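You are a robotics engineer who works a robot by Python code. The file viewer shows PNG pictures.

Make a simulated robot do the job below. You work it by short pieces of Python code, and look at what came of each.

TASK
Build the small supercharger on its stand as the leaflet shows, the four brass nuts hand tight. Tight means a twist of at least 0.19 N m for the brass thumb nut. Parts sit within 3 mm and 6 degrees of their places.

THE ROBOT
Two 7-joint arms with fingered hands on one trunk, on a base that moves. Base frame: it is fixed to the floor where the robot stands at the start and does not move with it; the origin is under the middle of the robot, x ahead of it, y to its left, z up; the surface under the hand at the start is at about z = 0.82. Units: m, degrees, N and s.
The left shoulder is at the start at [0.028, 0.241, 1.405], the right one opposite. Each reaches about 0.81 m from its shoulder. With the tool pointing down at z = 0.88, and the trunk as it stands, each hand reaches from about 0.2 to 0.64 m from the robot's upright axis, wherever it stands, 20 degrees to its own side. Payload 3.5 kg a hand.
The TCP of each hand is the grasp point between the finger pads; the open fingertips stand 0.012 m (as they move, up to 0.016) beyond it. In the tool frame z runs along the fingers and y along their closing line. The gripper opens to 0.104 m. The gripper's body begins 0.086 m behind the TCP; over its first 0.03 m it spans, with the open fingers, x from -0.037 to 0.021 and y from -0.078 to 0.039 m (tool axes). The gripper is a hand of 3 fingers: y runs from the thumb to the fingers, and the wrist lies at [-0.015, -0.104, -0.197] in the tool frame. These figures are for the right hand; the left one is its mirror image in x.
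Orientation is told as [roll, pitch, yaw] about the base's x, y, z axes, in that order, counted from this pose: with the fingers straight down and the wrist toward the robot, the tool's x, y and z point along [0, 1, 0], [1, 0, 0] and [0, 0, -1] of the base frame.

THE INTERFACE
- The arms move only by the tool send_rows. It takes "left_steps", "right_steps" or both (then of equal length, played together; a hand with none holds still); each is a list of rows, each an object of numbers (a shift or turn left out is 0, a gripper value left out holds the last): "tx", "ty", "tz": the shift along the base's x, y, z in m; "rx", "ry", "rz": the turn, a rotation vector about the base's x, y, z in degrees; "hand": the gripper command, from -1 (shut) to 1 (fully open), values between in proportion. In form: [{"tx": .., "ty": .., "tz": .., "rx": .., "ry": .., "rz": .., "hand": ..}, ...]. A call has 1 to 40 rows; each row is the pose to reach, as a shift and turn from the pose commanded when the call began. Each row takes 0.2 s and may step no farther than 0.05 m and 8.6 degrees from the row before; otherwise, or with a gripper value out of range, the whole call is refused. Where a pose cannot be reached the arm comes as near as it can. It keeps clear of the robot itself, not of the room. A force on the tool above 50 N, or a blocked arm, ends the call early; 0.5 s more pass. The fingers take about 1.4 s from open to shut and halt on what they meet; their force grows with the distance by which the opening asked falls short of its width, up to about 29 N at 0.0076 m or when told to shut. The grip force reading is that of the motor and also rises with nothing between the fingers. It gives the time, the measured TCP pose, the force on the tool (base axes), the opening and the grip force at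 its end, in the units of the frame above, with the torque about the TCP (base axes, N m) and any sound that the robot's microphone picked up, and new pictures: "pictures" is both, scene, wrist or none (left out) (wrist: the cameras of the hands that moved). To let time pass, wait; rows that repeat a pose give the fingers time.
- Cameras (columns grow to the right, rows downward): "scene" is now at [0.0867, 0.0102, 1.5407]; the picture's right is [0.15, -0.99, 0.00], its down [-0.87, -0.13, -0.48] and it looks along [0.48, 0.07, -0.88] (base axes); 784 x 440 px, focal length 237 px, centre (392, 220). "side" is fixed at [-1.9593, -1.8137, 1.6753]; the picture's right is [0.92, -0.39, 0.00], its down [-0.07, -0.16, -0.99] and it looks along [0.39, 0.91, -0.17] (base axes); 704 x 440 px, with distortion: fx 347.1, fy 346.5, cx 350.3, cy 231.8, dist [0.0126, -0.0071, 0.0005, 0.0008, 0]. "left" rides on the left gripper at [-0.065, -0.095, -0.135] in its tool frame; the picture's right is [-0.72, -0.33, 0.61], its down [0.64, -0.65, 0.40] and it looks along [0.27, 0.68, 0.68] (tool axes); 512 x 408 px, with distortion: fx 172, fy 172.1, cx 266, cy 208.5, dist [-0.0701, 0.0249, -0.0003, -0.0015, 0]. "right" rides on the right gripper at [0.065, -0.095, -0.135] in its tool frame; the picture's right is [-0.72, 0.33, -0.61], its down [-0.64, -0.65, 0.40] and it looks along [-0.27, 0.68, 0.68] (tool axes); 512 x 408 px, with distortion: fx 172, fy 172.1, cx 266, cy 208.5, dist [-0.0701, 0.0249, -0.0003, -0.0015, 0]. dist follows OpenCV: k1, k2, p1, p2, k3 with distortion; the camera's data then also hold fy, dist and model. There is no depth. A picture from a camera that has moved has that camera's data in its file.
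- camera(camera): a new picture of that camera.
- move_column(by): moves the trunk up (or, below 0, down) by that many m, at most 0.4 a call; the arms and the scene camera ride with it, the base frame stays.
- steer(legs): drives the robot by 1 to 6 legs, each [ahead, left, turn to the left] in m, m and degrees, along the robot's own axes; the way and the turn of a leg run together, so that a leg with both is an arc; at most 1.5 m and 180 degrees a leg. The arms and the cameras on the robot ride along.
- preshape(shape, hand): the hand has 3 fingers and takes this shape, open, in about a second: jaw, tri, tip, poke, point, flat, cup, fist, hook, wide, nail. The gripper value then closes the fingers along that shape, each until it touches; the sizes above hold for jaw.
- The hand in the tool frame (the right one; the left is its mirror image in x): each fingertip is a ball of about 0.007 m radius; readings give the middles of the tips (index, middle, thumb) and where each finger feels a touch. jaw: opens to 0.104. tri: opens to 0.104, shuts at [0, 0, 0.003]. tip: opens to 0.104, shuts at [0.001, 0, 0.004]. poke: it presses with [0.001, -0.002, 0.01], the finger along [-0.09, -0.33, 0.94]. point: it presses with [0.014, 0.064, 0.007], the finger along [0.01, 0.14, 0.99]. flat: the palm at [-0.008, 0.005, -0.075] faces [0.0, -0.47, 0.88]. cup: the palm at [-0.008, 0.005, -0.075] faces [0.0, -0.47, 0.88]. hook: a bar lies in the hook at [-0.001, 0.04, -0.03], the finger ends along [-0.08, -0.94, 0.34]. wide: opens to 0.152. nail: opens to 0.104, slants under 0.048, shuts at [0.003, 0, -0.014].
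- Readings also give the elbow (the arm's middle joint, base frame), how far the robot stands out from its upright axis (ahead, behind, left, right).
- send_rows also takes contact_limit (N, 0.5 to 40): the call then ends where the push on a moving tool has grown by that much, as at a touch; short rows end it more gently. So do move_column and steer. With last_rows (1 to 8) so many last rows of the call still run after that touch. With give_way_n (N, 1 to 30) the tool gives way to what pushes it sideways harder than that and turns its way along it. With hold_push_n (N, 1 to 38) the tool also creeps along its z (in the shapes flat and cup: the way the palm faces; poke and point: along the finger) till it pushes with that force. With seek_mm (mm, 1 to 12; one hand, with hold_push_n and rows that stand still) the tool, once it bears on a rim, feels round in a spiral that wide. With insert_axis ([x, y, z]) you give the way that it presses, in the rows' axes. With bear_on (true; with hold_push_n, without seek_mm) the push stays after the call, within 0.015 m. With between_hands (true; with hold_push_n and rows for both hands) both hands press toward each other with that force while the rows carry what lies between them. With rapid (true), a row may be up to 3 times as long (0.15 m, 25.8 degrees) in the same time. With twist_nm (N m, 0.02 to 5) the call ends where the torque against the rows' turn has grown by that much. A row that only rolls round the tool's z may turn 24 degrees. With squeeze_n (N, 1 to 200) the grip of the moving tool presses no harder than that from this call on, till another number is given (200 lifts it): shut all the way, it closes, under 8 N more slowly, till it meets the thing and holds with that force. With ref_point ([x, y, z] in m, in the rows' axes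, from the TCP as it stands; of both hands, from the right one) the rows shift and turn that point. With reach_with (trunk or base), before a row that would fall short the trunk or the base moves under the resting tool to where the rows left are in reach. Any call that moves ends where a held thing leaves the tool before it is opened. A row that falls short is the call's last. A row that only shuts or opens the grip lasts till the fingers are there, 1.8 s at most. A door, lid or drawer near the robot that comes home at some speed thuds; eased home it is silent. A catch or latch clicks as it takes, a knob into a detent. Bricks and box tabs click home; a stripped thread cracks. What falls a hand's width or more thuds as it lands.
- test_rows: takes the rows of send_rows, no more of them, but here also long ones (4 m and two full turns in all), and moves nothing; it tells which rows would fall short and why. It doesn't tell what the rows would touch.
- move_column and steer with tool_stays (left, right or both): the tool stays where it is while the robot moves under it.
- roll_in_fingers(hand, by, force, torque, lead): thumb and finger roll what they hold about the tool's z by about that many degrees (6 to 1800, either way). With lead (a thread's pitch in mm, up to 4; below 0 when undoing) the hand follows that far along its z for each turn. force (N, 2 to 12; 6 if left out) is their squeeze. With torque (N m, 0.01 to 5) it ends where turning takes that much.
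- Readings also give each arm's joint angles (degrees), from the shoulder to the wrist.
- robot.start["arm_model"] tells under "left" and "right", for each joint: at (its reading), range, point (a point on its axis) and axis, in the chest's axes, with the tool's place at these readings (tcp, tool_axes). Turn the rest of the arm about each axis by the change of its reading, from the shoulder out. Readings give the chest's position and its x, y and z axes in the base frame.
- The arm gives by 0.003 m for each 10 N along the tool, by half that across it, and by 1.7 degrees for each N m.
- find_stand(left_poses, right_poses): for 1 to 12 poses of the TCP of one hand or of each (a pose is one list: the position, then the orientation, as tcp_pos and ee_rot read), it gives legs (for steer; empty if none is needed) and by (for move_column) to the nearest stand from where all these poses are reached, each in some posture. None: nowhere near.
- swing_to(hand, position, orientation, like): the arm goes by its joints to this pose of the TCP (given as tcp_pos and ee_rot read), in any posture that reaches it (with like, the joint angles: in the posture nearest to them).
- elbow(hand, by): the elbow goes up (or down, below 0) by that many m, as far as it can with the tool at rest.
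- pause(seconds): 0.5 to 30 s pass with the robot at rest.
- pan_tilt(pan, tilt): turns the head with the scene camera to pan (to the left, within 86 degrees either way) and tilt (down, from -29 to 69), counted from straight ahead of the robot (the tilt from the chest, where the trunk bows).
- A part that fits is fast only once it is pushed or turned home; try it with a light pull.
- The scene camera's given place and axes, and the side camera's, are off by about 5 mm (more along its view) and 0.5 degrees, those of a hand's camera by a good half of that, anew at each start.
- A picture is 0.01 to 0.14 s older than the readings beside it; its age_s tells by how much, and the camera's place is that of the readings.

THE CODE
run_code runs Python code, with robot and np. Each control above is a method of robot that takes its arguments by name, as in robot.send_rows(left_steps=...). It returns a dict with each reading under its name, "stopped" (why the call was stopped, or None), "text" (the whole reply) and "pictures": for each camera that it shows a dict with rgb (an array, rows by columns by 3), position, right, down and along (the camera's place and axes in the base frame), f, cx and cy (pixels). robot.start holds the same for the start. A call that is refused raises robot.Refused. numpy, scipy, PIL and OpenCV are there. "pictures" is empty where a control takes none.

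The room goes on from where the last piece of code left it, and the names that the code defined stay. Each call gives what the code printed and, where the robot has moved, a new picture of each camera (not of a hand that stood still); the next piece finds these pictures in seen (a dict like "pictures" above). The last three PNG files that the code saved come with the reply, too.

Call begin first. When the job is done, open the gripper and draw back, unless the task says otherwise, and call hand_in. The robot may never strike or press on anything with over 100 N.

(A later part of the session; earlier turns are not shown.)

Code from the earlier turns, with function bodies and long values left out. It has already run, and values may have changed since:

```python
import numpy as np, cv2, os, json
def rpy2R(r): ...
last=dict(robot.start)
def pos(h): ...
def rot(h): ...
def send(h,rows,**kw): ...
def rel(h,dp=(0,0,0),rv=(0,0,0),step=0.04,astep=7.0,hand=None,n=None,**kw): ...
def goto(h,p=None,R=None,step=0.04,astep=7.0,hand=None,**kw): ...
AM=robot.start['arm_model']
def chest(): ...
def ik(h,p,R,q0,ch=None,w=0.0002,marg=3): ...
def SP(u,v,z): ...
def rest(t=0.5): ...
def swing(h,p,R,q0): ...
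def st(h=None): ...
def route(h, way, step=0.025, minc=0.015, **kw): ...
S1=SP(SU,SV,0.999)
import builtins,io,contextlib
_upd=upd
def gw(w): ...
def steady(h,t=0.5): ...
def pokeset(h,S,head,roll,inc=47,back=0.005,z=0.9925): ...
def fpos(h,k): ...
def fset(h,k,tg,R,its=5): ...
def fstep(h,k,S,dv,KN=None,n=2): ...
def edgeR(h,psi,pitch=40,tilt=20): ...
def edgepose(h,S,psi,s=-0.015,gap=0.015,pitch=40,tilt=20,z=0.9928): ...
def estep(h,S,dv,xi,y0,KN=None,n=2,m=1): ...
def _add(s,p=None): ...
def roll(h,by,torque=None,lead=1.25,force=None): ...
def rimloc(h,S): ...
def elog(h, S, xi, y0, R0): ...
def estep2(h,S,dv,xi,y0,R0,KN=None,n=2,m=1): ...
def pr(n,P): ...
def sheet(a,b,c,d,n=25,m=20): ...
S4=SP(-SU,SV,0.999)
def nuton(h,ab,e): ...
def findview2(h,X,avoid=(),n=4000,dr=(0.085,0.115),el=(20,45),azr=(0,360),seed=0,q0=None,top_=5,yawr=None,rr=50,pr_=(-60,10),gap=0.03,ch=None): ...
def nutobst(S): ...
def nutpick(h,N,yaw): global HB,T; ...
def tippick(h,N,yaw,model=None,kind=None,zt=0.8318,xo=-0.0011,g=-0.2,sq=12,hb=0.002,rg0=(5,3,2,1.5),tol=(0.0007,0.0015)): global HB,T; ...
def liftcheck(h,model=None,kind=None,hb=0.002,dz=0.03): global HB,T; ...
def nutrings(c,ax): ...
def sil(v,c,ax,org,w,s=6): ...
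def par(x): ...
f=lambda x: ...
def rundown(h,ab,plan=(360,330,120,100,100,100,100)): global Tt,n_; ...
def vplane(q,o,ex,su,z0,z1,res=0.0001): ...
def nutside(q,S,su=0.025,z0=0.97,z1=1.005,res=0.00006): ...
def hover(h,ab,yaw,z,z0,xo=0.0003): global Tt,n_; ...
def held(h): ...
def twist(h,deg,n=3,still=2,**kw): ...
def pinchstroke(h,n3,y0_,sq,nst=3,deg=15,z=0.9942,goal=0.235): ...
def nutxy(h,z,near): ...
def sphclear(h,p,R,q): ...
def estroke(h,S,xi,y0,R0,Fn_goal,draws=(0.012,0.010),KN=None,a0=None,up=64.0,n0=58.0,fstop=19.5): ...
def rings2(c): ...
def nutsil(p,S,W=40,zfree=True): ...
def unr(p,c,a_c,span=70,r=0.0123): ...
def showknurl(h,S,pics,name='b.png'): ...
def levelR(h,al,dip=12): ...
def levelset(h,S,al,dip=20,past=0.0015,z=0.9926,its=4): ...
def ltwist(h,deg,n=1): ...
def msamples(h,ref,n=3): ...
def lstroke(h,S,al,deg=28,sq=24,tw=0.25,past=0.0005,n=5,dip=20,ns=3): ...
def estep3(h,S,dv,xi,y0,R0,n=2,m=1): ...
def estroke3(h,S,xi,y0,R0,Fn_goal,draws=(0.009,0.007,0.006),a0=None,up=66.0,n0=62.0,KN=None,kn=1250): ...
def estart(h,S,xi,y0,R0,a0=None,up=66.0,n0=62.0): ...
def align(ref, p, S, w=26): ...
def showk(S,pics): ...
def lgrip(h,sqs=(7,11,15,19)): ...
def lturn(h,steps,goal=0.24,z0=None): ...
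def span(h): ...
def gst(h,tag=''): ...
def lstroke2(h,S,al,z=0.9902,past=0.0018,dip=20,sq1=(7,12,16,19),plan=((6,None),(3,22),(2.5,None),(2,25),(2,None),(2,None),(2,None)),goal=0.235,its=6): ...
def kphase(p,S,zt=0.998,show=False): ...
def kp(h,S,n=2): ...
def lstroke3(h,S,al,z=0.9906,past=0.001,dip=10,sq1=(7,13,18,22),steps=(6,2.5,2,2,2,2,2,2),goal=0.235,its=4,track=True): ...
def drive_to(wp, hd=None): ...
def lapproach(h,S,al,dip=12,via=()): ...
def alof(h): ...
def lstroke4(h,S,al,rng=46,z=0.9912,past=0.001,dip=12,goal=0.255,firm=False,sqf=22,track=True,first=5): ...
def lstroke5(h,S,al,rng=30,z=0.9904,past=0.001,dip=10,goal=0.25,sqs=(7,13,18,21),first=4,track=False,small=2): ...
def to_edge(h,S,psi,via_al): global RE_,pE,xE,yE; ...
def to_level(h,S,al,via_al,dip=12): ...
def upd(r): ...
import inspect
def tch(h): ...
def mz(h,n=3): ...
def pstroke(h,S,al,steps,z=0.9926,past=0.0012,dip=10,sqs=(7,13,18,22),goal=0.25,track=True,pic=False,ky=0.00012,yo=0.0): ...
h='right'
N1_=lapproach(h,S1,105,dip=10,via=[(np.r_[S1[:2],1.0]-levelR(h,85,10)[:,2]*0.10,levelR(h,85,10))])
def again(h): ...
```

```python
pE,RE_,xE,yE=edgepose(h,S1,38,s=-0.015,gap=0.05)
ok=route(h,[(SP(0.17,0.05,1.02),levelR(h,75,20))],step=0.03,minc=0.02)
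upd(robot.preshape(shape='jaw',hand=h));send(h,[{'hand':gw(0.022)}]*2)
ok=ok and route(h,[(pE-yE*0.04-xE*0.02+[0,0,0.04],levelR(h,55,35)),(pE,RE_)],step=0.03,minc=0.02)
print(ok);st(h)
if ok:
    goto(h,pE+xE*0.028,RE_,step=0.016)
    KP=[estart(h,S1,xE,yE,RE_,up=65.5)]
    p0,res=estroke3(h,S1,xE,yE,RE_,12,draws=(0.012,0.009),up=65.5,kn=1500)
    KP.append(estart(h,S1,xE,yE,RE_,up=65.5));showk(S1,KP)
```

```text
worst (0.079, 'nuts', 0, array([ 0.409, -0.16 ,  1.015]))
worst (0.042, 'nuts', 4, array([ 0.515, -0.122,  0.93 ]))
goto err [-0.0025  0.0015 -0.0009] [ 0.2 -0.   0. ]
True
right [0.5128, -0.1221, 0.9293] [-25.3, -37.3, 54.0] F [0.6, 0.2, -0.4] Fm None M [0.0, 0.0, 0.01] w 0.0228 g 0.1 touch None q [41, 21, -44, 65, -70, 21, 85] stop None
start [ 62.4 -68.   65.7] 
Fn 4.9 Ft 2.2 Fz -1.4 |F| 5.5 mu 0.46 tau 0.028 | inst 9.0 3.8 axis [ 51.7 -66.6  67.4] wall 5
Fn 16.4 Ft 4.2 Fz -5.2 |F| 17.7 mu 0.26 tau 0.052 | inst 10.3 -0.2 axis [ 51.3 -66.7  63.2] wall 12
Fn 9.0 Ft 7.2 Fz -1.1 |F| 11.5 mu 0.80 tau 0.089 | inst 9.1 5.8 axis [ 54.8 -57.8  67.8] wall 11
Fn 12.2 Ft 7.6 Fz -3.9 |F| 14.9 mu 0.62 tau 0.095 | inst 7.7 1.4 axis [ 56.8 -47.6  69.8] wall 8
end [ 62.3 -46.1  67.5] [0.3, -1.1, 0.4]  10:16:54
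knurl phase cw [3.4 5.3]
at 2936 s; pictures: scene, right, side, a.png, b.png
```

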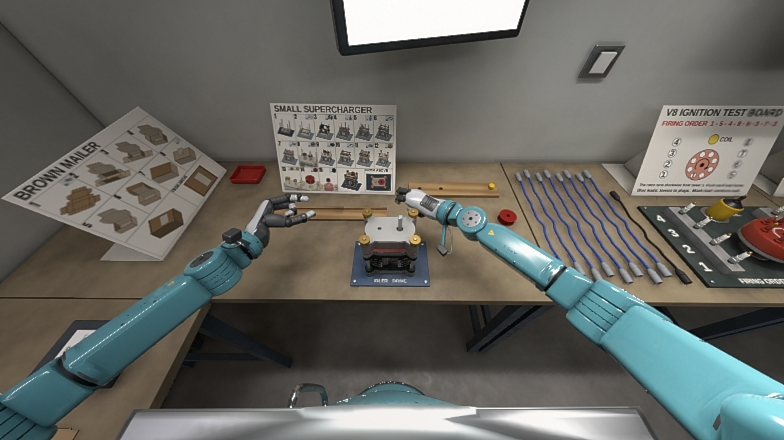

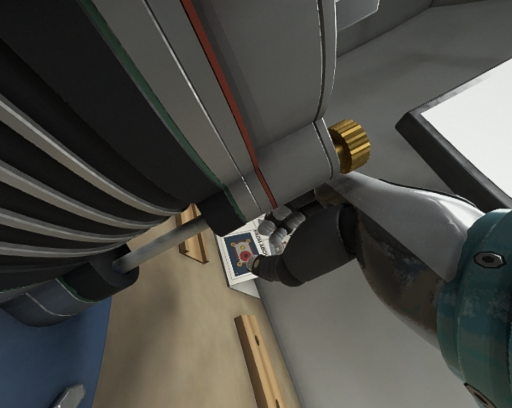

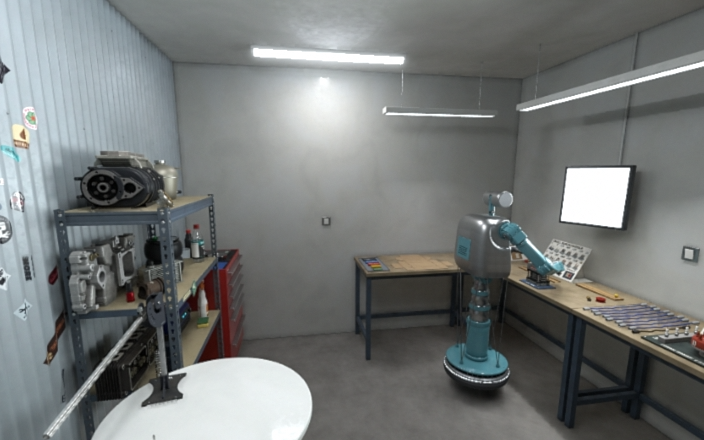

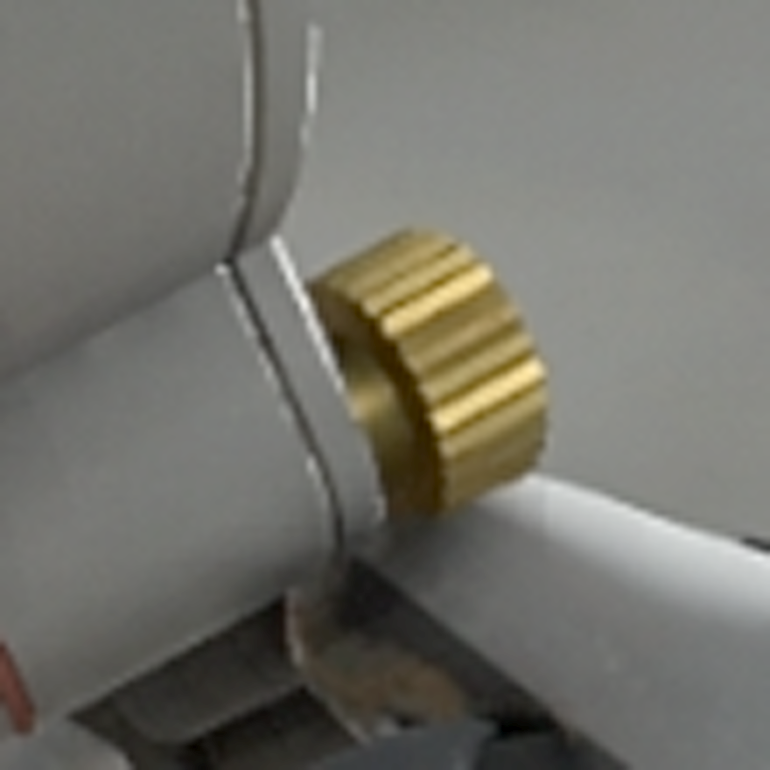

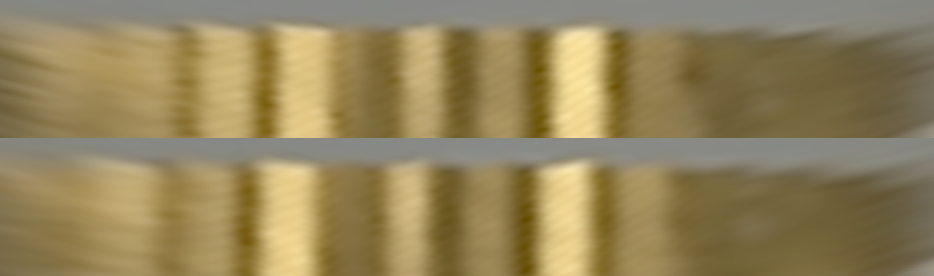

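```python
for Fn in (17,23):
    p0,res=estroke3(h,S1,xE,yE,RE_,Fn,draws=(0.013,0.009),up=65.0,kn=1700,a0=-70.)
    KP.append(estart(h,S1,xE,yE,RE_,up=65.5))
showk(S1,KP)
```

```text
start [ 62.6 -71.2  65.4] 
Fn 5.8 Ft 2.0 Fz -2.9 |F| 6.8 mu 0.34 tau 0.025 | inst 11.3 4.4 axis [ 52.4 -70.2  65.9] wall 4
Fn 23.1 Ft 9.0 Fz -7.7 |F| 26.0 mu 0.39 tau 0.113 | inst 33.9 18.2 axis [ 51.5 -70.8  60.8] wall 13
Fn 10.4 Ft 7.9 Fz -2.0 |F| 13.2 mu 0.76 tau 0.099 | inst 4.5 0.4 axis [ 53.8 -57.5  67.1] wall 15
Fn 14.7 Ft 12.0 Fz -4.7 |F| 19.5 mu 0.82 tau 0.150 | inst 20.7 17.8 axis [ 55.4 -50.9  67.7] wall 12
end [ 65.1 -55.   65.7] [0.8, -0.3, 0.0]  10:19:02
start [ 62.5 -69.2  64.9] 
Fn 6.0 Ft 3.1 Fz -3.1 |F| 7.4 mu 0.51 tau 0.038 | inst 8.8 3.3 axis [ 51.8 -70.5  66.1] wall 5
>> stops so far: 3, the hardest at 61 N | stopped in row 3 (right hand): the force on the tool passed its limit at 60 N (the readings are from after the stop); the commanded pose is now the measured one
STOPPED: stopped in row 3 (right hand): the force on the tool passed its limit at 60 N (the readings are from after the stop); the commanded pose is now the measured one
Fn 34.3 Ft 10.1 Fz -15.7 |F| 39.1 mu 0.29 tau 0.126 | inst 2.6 -0.7 axis [ 47.6 -67.6  50.3] wall 15
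>> stops so far: 3, the hardest at 61 N
>> stops so far: 3, the hardest at 61 N
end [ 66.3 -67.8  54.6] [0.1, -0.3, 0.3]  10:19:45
>> stops so far: 3, the hardest at 61 N
>> stops so far: 3, the hardest at 61 N
>> stops so far: 3, the hardest at 61 N
>> stops so far: 3, the hardest at 61 N
knurl phase cw [3.4 5.3 5.7 5.4]
at 2950 s; hardest force stop 60 N; pictures: scene, side, a.png, b.png
```

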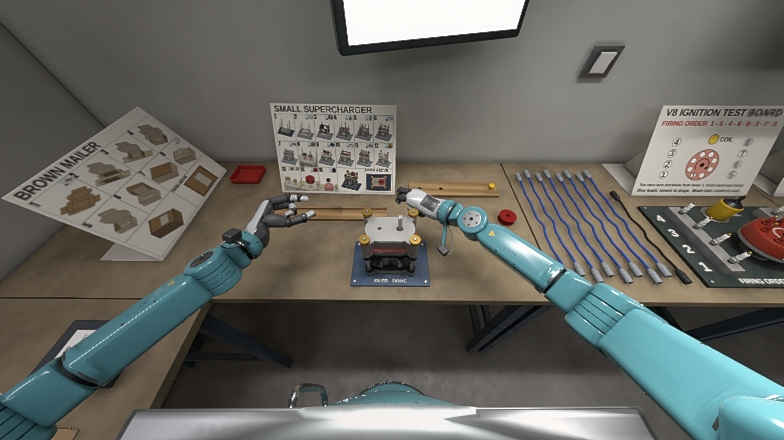

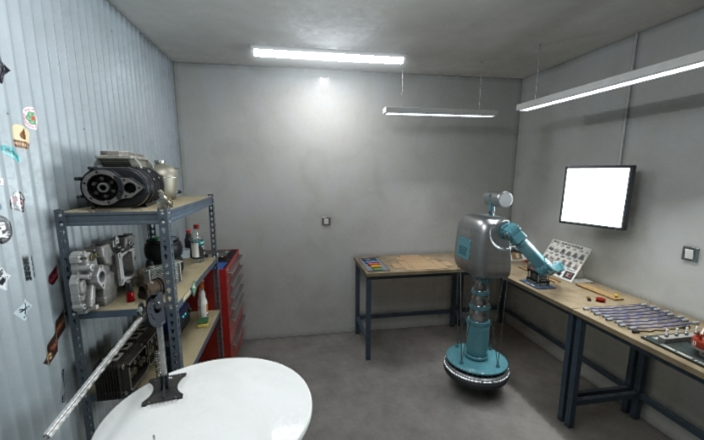

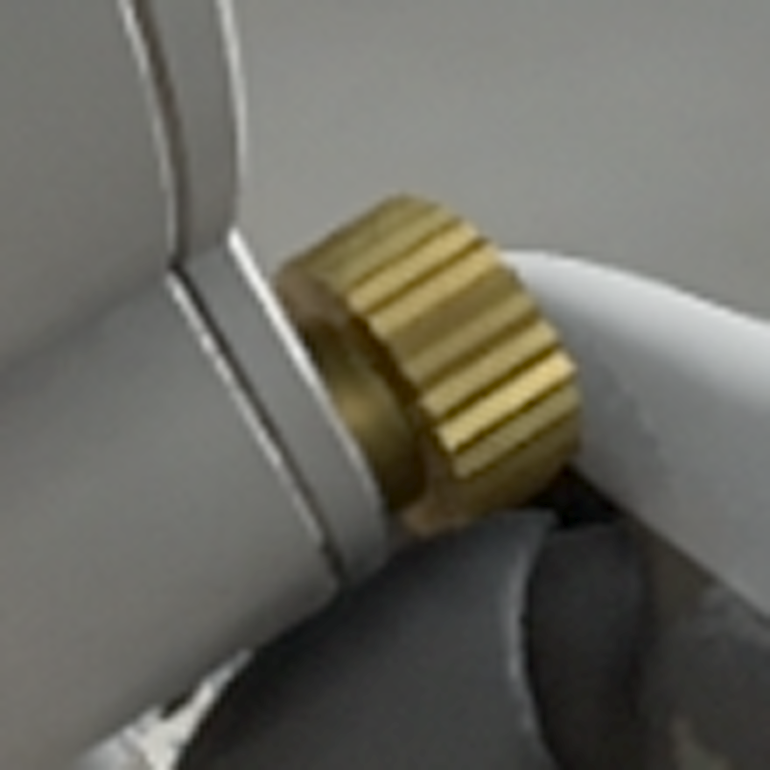

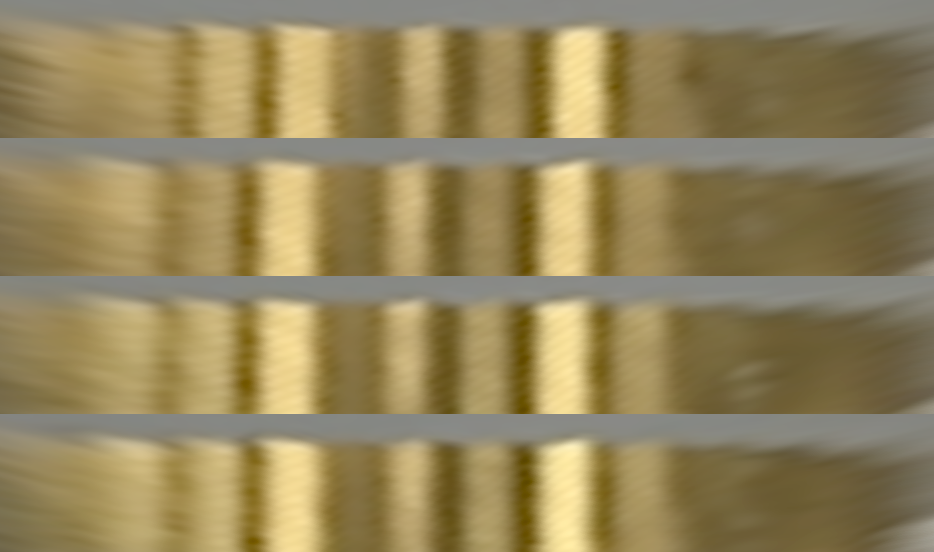

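```python
rel('right',-xE*0.045-yE*0.035,step=0.025);st('right')
h='left'
send(h,[{'hand':gw(0.040)}]*2)
N4=lapproach(h,S4,-112,dip=10,via=[(np.r_[S4[:2],1.0]-levelR(h,-100,10)[:,2]*0.10,levelR(h,-100,10))]);print(N4)
```

```text
>> stops so far: 3, the hardest at 61 N
right [0.4919, -0.1432, 0.9303] [-25.5, -37.3, 54.1] F [-0.3, -0.3, -0.2] Fm None M [0.01, -0.02, 0.03] w 0.0231 g 0.0 touch None q [38, 25, -42, 71, -70, 22, 86] stop None
>> stops so far: 3, the hardest at 61 N
worst (0.04, 'nuts', 0, array([0.445, 0.075, 1.001]))
>> stops so far: 3, the hardest at 61 N
>> stops so far: 3, the hardest at 61 N
left [0.4451, 0.0764, 1.0011] [-80.0, 0.0, -22.2] F [-0.6, 0.3, -0.3] Fm None M [-0.02, 0.01, 0.02] w 0.039 g 0.0 touch None q [46, 43, -63, 77, -20, 32, 156] stop None
pos [0.4282 0.0333 0.998 ] yaw 90.00 tilt(x,y) 0.00 0.00 uv [-57.   42.5] n [50] mad 0.35 sd [0.23 0.29]
nominal [0.4284 0.0343 0.999 ]
[0.4282 0.0333 0.998 ]
at 2954 s; pictures: scene, right, left, side, a.png
```

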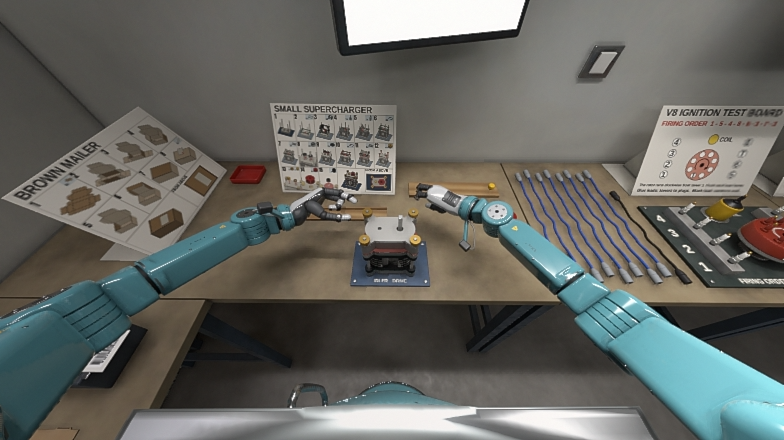

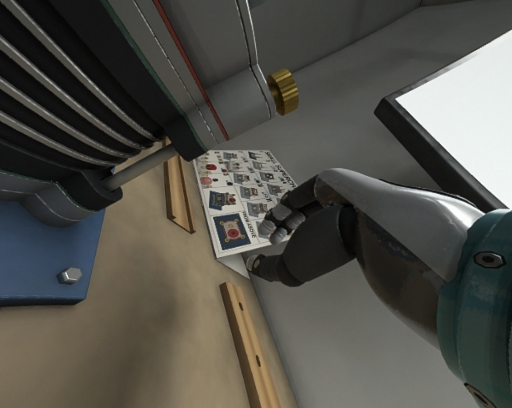

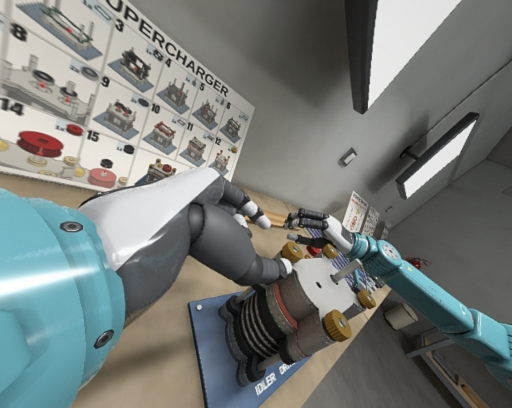

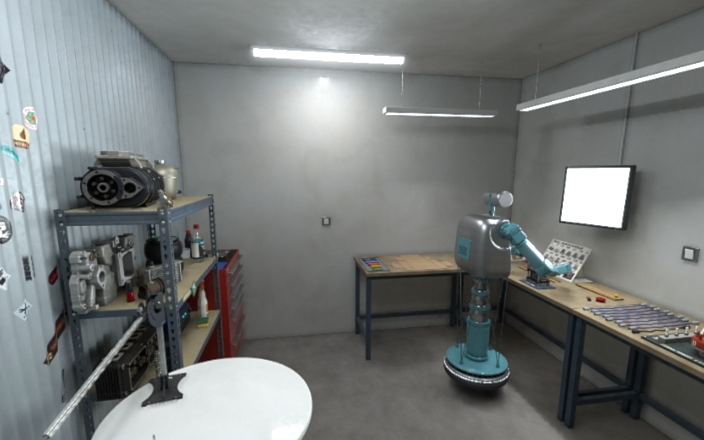

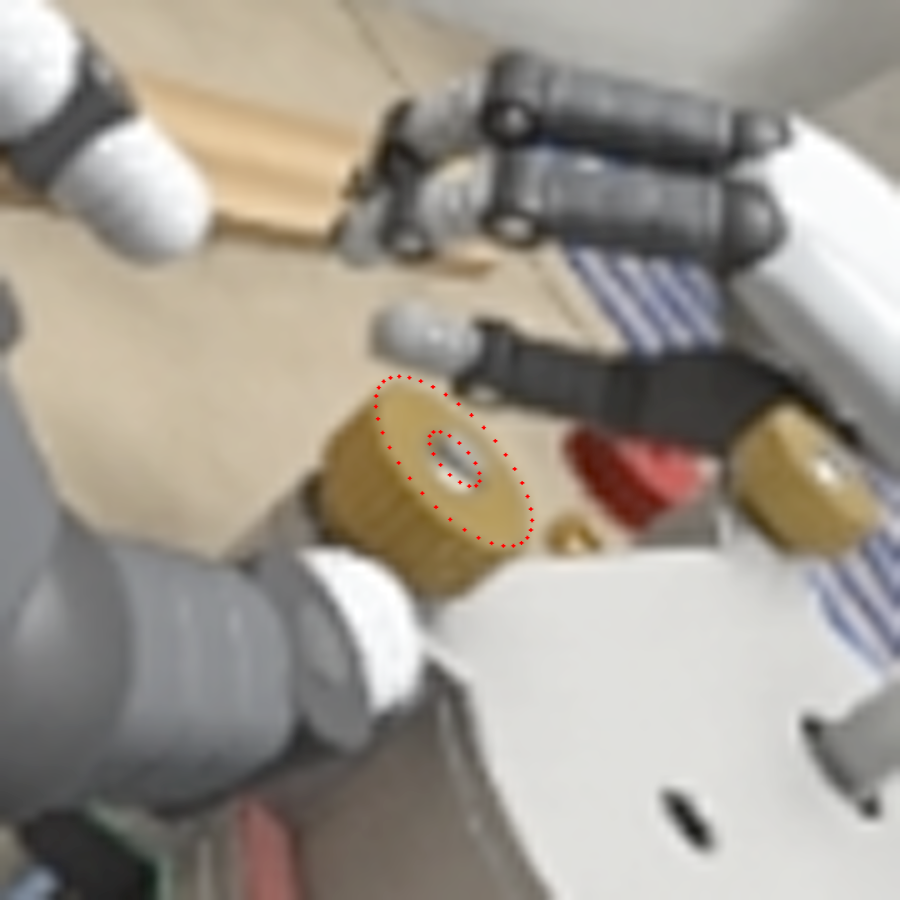

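```python
def onefinger(h,S,al,f=4.0,n=4,z=0.9928):
    levelset(h,S,al,dip=10,past=0.001,z=z,its=6)
    y=rot(h)[:,1];p0=pos(h).copy();tot=0
    rel(h,-y*0.006);tot=0.006
    for i in range(6):
        rest(0.5);fy=np.array(last[h+'_mean force'])@y
        if fy>f-1.5: break
        rel(h,-y*0.0013);tot+=0.0013
    for i in range(n): steady(h,0.5)
    rel(h,y*tot);print('moved',tot)
```

```text
at 2954 s; pictures: none, as the robot has not moved
```

```python
import re
def upd(r):
    b=io.StringIO()
    with contextlib.redirect_stdout(b): out=_upd(r)
    s=b.getvalue().replace('stops so far: 3, the hardest at 61 N','').strip()
    if s not in('>>',''): print(s)
    return out
onefinger('left',N4,-112)
```

```text
levelset err [-0.6 -0.2 -0. ]
left [0.4297, 0.037, 0.9921] [-80.0, 0.1, -22.1] F [-0.6, -0.1, -0.7] Fm None M [-0.01, 0.0, 0.0] w 0.039 g 0.0 touch None q [45, 39, -65, 79, -21, 26, 155] stop None
  ratio 12.7 F [ 2.6 -1.   0.7] Fm [ 2.72 -1.82  0.44] M [0.03, -0.01, 0.02] g 0.1 w 0.0415 z 0.9931 [1, None, None]
  ratio 9.6 F [ 3.  -2.1  0.6] Fm [ 2.97 -1.3   0.24] M [-0.04, 0.0, 0.03] g 0.1 w 0.0415 z 0.993 [1, None, None]
  ratio 9.9 F [ 3.8 -0.6 -0.1] Fm [ 3.6  -1.4   0.53] M [0.02, -0.03, 0.05] g 0.1 w 0.0414 z 0.993 [1, None, None]
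  ratio 12.1 F [ 4.7 -3.1 -0.6] Fm [ 4.17 -2.29  0.17] M [-0.02, 0.01, -0.01] g 0.1 w 0.0427 z 0.9935 [1, None, None]
moved 0.013799999999999996
at 2967 s; pictures: scene, left, side
```

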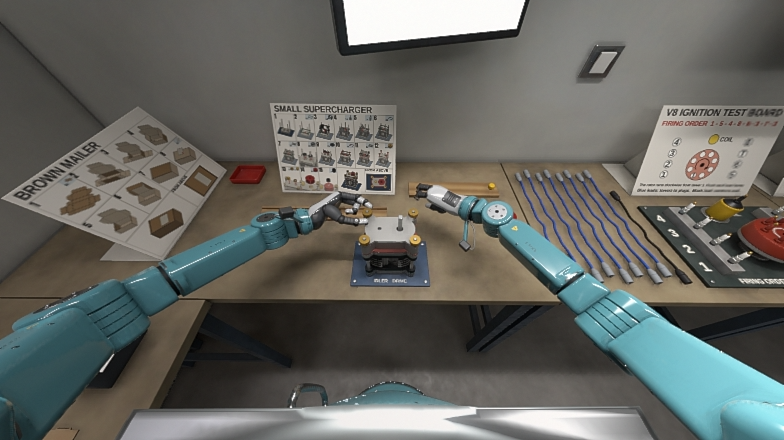

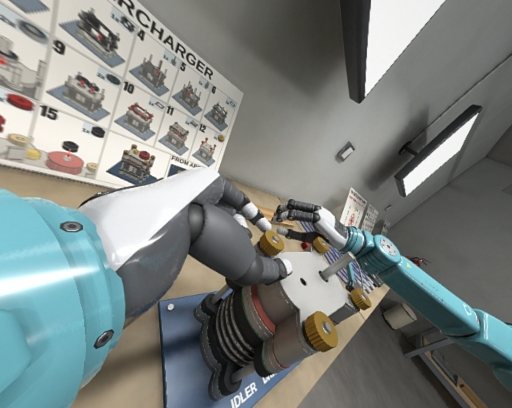

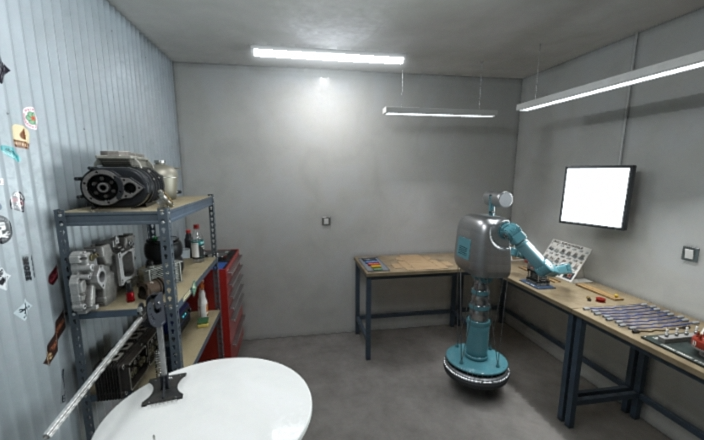

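```python
again(h)
ms=pstroke(h,N4,-112,[6,5,5,4,3,3],goal=0.24,pic=True,z=0.9926,past=0.001,sqs=(7,13,18,21))
```

```text
levelset err [-0.2  0.3  0.5]
left [0.4294, 0.0356, 0.9925] [-79.9, 0.0, -22.2] F [0.8, 0.1, 1.0] Fm None M [0.04, -0.03, 0.05] w 0.0397 g 0.1 touch None q [45, 39, -66, 79, -21, 26, 155] stop None
sq 7 z 0.9921 F [0.5, -2.1, -0.3] M [0.04, 0.01, -0.06] g 7.6 span 32.5 touch [[-1.2, 12.3, 3.6], None, [0.2, -12.3, 1.6]]
sq 13 z 0.9923 F [0.2, -3.1, 2.3] M [0.03, 0.05, -0.09] g 12.8 span 32.8 touch [[-1.1, 11.6, 3.3], None, [0.5, -12.1, 2.0]]
sq 18 z 0.9923 F [-2.7, -3.9, 0.7] M [0.07, 0.09, -0.05] g 18.1 span 32.5 touch [[-4.4, 12.4, 1.9], None, [1.5, -12.4, -3.1]]
sq 21 z 0.9930 F [-2.2, -6.0, 0.2] M [0.04, 0.04, -0.07] g 20.9 span 31.7 touch [[-3.2, 11.9, 0.9], None, None]
open: knurl 6.3 (amp 2.2, 52 deg seen) -> knurl 4.3 (amp 0.3, 52 deg seen)
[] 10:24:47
at 2978 s; pictures: scene, left, side, a.png
```

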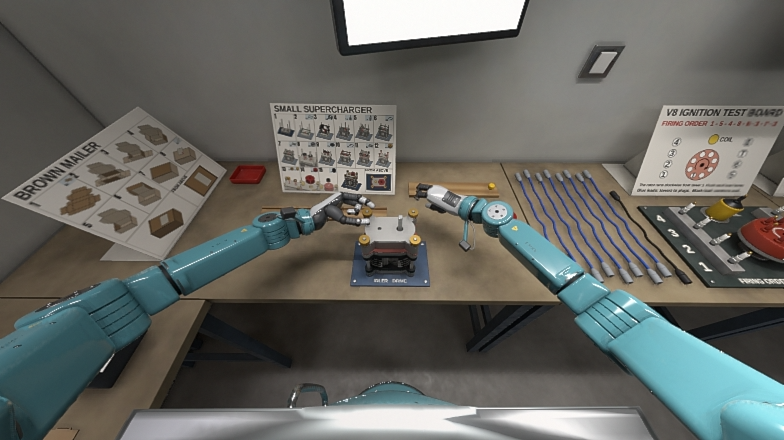

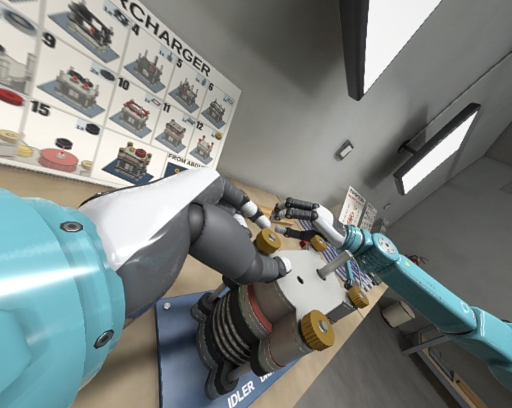

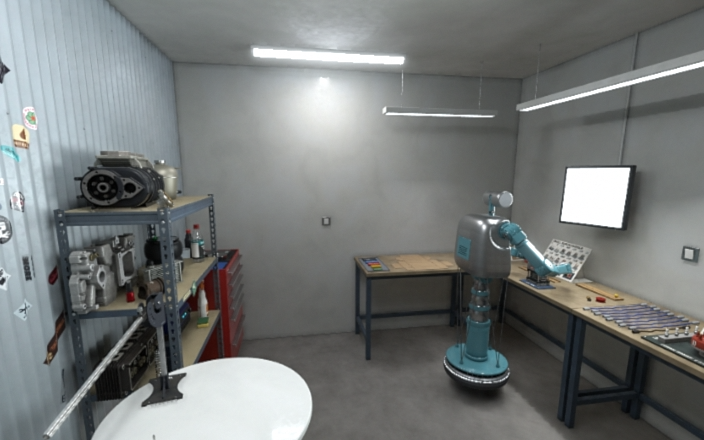

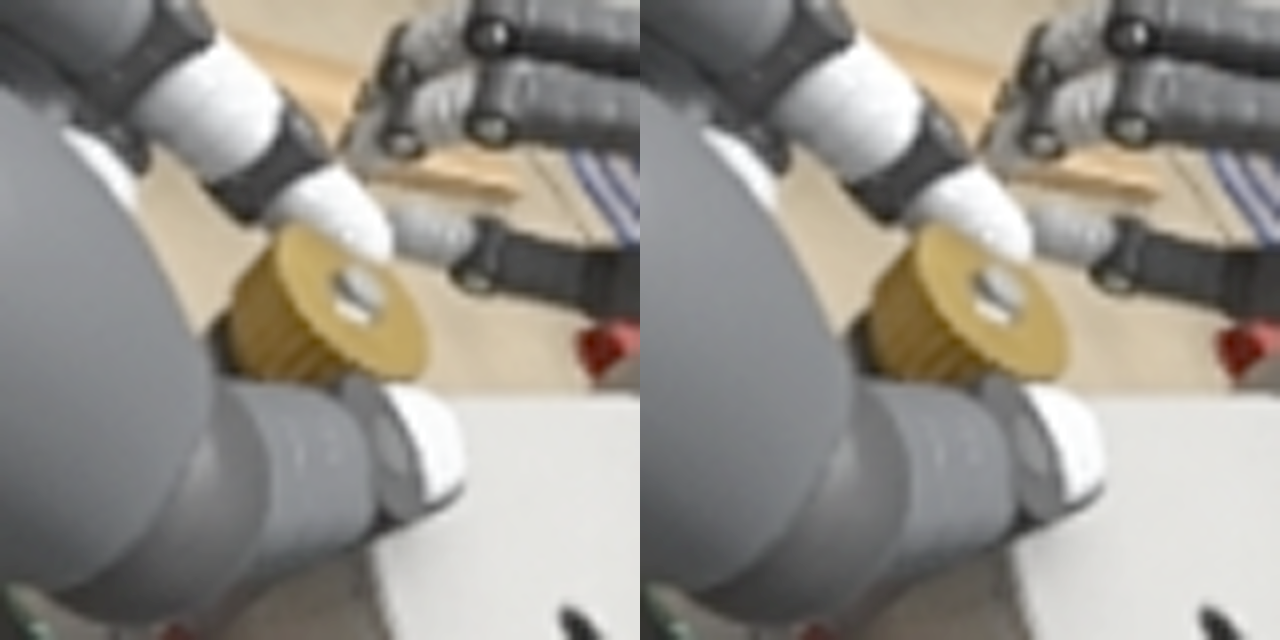

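```python
rel('left',-rot('left')[:,2]*0.05,step=0.02)
import types
fs=[(k,v) for k,v in globals().items() if isinstance(v,types.FunctionType) and v.__module__ in(None,'__main__','builtins') or isinstance(v,types.FunctionType) and k==v.__name__]
names=[k for k,v in fs]
i=names.index('nuton') if 'nuton' in names else 0
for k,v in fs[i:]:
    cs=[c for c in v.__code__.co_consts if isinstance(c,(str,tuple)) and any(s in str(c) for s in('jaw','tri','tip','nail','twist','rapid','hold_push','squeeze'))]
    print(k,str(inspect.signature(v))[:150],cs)
```

```text
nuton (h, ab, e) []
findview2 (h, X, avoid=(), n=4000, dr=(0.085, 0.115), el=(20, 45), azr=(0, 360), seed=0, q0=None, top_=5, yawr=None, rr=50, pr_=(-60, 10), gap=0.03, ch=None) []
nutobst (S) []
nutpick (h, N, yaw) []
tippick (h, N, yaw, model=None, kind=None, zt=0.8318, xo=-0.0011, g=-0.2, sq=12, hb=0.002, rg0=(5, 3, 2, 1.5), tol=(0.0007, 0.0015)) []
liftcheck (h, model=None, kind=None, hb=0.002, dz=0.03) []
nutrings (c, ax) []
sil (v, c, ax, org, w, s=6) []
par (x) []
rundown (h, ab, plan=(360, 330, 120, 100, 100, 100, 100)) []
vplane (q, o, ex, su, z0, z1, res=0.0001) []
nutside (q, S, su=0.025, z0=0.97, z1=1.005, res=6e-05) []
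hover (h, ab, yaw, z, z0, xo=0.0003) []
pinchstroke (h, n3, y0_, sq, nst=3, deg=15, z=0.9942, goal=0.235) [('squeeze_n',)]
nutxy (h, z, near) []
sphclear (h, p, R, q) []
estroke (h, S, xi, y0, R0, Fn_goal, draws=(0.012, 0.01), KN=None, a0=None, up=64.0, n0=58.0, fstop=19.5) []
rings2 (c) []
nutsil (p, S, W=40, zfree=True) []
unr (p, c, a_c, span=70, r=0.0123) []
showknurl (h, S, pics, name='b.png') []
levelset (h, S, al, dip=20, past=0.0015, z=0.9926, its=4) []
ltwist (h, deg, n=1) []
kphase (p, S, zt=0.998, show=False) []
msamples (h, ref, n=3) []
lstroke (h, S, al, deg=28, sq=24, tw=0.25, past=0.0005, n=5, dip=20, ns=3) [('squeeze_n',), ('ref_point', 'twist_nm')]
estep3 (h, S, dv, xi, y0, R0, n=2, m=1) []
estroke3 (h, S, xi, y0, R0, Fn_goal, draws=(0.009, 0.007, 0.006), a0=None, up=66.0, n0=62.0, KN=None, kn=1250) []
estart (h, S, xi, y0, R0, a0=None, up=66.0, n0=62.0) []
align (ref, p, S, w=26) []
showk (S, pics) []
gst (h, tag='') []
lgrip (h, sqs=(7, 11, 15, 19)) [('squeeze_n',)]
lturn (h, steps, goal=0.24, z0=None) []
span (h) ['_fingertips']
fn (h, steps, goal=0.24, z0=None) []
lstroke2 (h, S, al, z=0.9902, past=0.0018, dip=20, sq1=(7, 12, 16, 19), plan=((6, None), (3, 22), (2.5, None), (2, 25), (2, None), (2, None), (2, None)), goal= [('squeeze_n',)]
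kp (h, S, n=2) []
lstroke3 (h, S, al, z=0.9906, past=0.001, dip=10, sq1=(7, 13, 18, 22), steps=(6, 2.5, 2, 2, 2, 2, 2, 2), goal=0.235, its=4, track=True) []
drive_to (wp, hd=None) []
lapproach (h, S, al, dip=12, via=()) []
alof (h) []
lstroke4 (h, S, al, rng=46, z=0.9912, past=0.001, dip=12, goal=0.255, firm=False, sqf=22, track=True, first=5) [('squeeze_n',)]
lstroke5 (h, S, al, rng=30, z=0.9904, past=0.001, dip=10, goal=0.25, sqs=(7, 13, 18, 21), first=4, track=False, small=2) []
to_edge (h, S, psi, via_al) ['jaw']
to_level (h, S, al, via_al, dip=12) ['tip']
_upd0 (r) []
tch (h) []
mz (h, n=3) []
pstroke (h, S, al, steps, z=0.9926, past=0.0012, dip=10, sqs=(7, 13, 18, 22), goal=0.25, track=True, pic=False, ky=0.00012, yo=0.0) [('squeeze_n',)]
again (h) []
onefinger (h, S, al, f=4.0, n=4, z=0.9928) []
at 2979 s; pictures: scene, left, side
```

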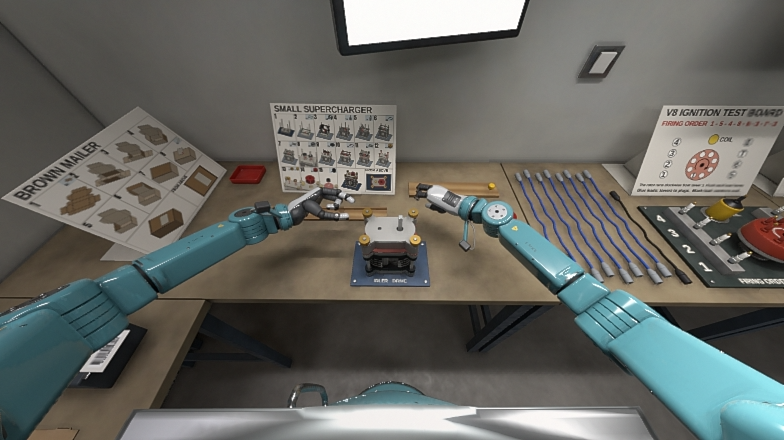

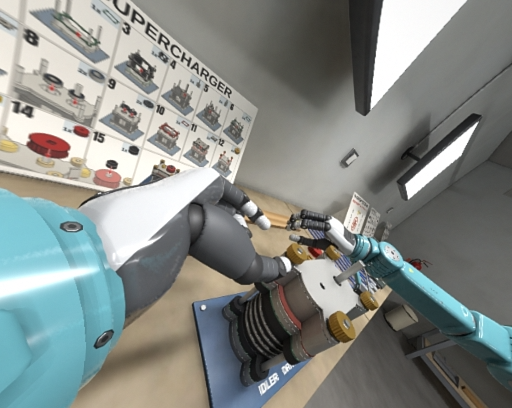

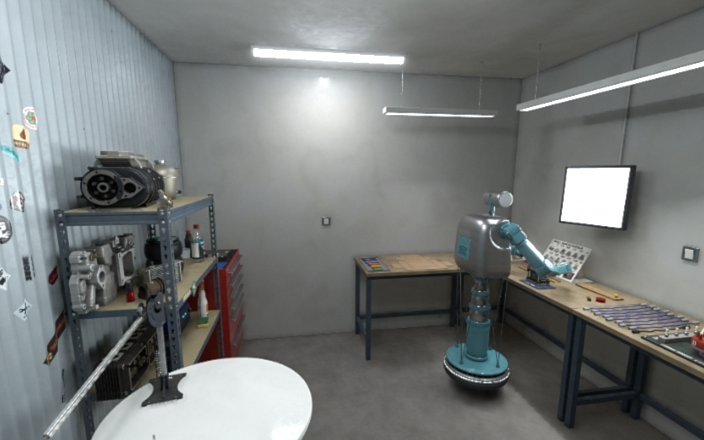

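```python
h='right'
rel(h,-xE*0.05+[0,0,0.06],step=0.03)
upd(robot.preshape(shape='tri',hand=h))
for w in (0.034,0.025,0.018):
    send(h,[{'hand':gw(w)}]*2);print('tri',w,last[h+'_width'],(np.array(last[h+'_fingertips'])*1000).round(1).tolist())
upd(robot.preshape(shape='jaw',hand=h))
for w in (0.034,0.025,0.018):
    send(h,[{'hand':gw(w)}]*2);print('jaw',w,last[h+'_width'],(np.array(last[h+'_fingertips'])*1000).round(1).tolist())
print(chest())
for yaw in (60,30,0,-30,-60):
    R=rpy2R([0,0,yaw]);p=np.r_[S1[:2],0.996]
    q,e=ik(h,p,R,np.array([20,40,-30,100,0,-70,60.]));print(yaw,q.round(0),round(e,4),sphclear(h,p,R,q))
```

```text
tri 0.034 0.0356 [[7.9, 25.0, 4.6], [-9.0, 24.1, 3.9], [1.0, -25.3, 2.4]]
tri 0.025 0.027 [[8.8, 19.8, 3.9], [-9.4, 21.4, 3.1], [-0.3, -20.6, 3.0]]
tri 0.018 0.0186 [[8.3, 15.7, 3.6], [-9.3, 16.5, 4.5], [-0.9, -17.3, 2.9]]
jaw 0.034 0.0354 [[6.1, 23.7, 4.1], [-11.6, 25.0, 3.9], [-0.2, -25.3, 2.8]]
jaw 0.025 0.0277 [[6.5, 19.8, 3.9], [-10.6, 20.0, 3.8], [0.0, -19.6, 2.5]]
jaw 0.018 0.0203 [[6.7, 16.6, 4.0], [-11.1, 17.3, 5.0], [0.2, -17.2, 2.4]]
(array([-0.063 ,  0.0854,  1.2845]), array([[ 0.9732,  0.2186,  0.0715],
       [-0.218 ,  0.9758, -0.016 ],
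       [-0.0732,  0.    ,  0.9973]]))
60 [ 54.  19. -42.  85.  65. -79. -30.] 0.0 [  5   5  32  32  53  68  84 119 159 129 141 162 165]
30 [ 52.  23. -48.  98.  45. -76.  10.] 0.0 [  5   5  32  32  58  64  77 110 148 117 124 151 155]
0 [ 55.  21. -57. 103.  27. -86.  48.] 0.0 [  5   5  32  26  59  50  66  97 133 106 112 137 142]
-30 [  57.   13.  -62.   98.   17. -104.   75.] 0.0 [  5   5  32  11  59  39  56  86 122 105 107 125 130]
-60 [  74.    8.  -80.   84.   36. -112.  114.] 0.0 [  5   5  32   7  59  35  51  81 117 114 114 121 123]
at 2991 s; pictures: scene, right, side
```

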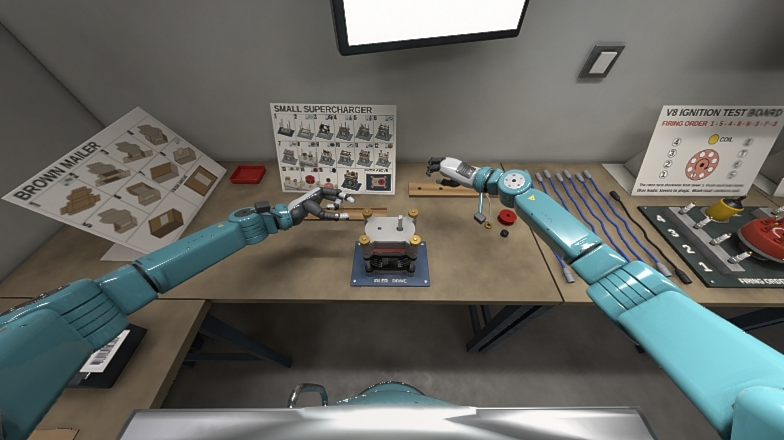

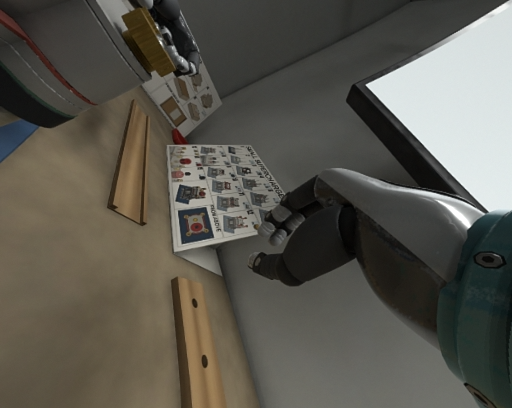

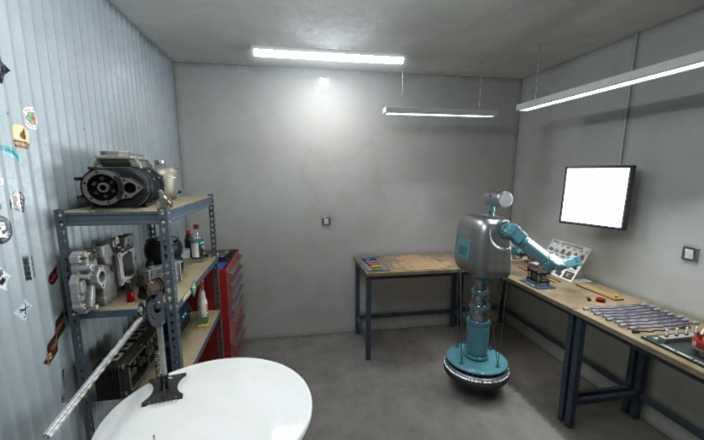

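```python
upd(robot.preshape(shape='tri',hand=h));send(h,[{'hand':gw(0.036)}]*2)
Rv=rpy2R([0,0,55])
ok=route(h,[(SP(0.16,0.08,1.04),Rv),(np.r_[S1[:2],1.04],Rv)],step=0.03,minc=0.015);print(ok);st(h)
if ok:
    goto(h,np.r_[S1[:2],1.018],Rv,step=0.01)
    n1,Tt=nutxy(h,0.998,S1);print(n1)
```

```text
worst (0.048, 'studs', 0, array([ 0.402, -0.079,  1.04 ]))
goto err [ 0.0034  0.0023 -0.0022] [ 0.2 -0.2 -0.1]
True
right [0.4039, -0.0778, 1.0385] [0.2, 0.0, 55.2] F [0.0, 0.1, 0.4] Fm None M [-0.02, -0.01, 0.01] w 0.0358 g 0.1 touch None q [78, 31, -74, 88, -96, 60, 166] stop None
axis in hand [-2.1  1.1 21.1] tool z 1.0191
[ 0.4022 -0.078   0.998 ]
at 2998 s; pictures: scene, right, side, a.png
```

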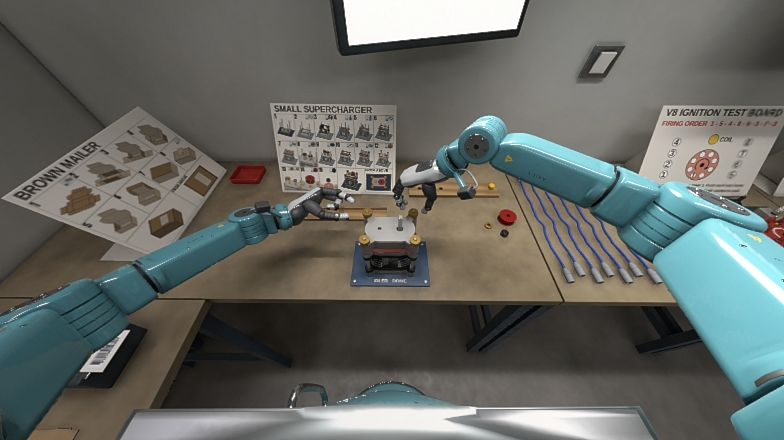

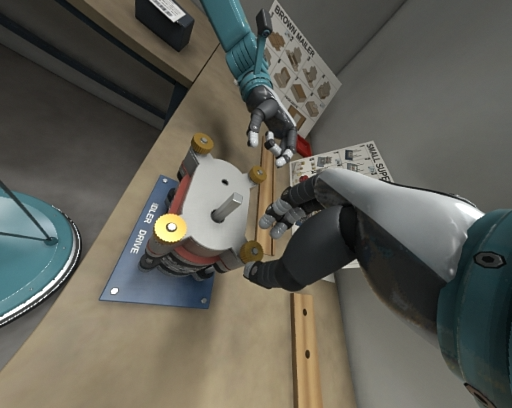

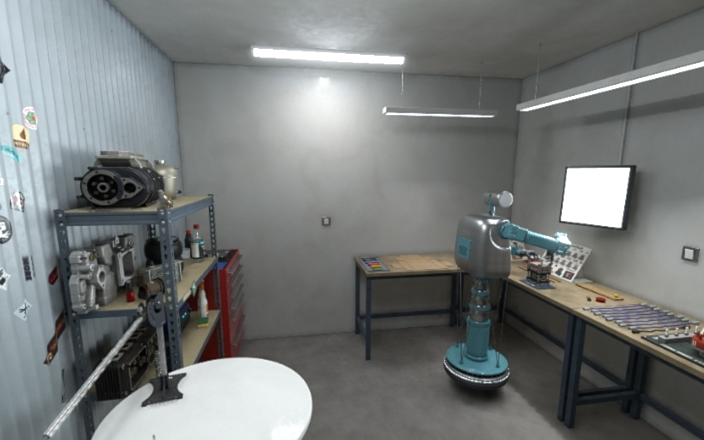

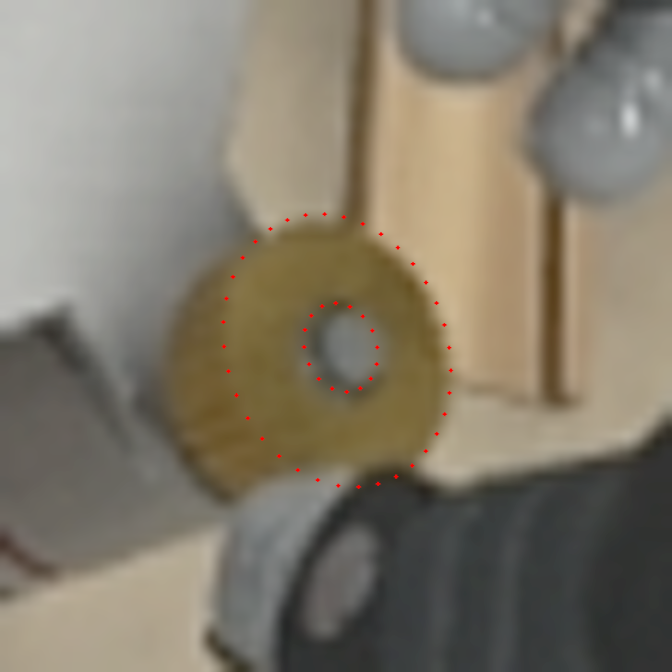

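```python
print(AM[h]['range'])
rel(h,[0,0,0.05],step=0.025)
v0=SP(0.24,-0.08,1.10)
print(route(h,[(v0,Rv)],step=0.035,minc=0.02))
Rv2=rpy2R([0,0,40])
swing(h,v0,Rv2,[40,45,-45,105,60,-80,0])
ok=route(h,[(np.r_[S1[:2],1.05],Rv)],step=0.03,minc=0.015);print(ok);st(h)
```

```text
[[-66.0, 170.0], [-23.0, 147.0], [-147.0, 147.0], [2.0, 144.0], [-164.0, 164.0], [-115.0, 115.0], [-172.0, 172.0]]
worst (0.07, 'drive', 0, array([ 0.378, -0.097,  1.074]))
goto err [-0.0003  0.0042  0.0028] [0.1 0.  0.5]
True
[ 40.7534  63.8012 -23.5815 127.8879  84.1598 -77.9382  -2.8433] 2.551571894351395e-07
right [0.2406, -0.2268, 1.1002] [0.1, 0.0, 40.2] F [0.5, 0.1, 0.9] Fm None M [-0.01, 0.0, 0.01] w 0.0362 g 0.1 touch None q [41, 64, -24, 128, 84, -78, -3] stop None
worst (0.054, 'drive', 0, array([ 0.402, -0.079,  1.05 ]))
True
right [0.4029, -0.0778, 1.0488] [0.0, 0.0, 54.8] F [-0.5, 0.0, 0.0] Fm None M [0.0, 0.0, -0.01] w 0.0362 g 0.1 touch None q [62, 22, -47, 89, 68, -79, -18] stop None
at 3007 s; pictures: scene, right, side
```

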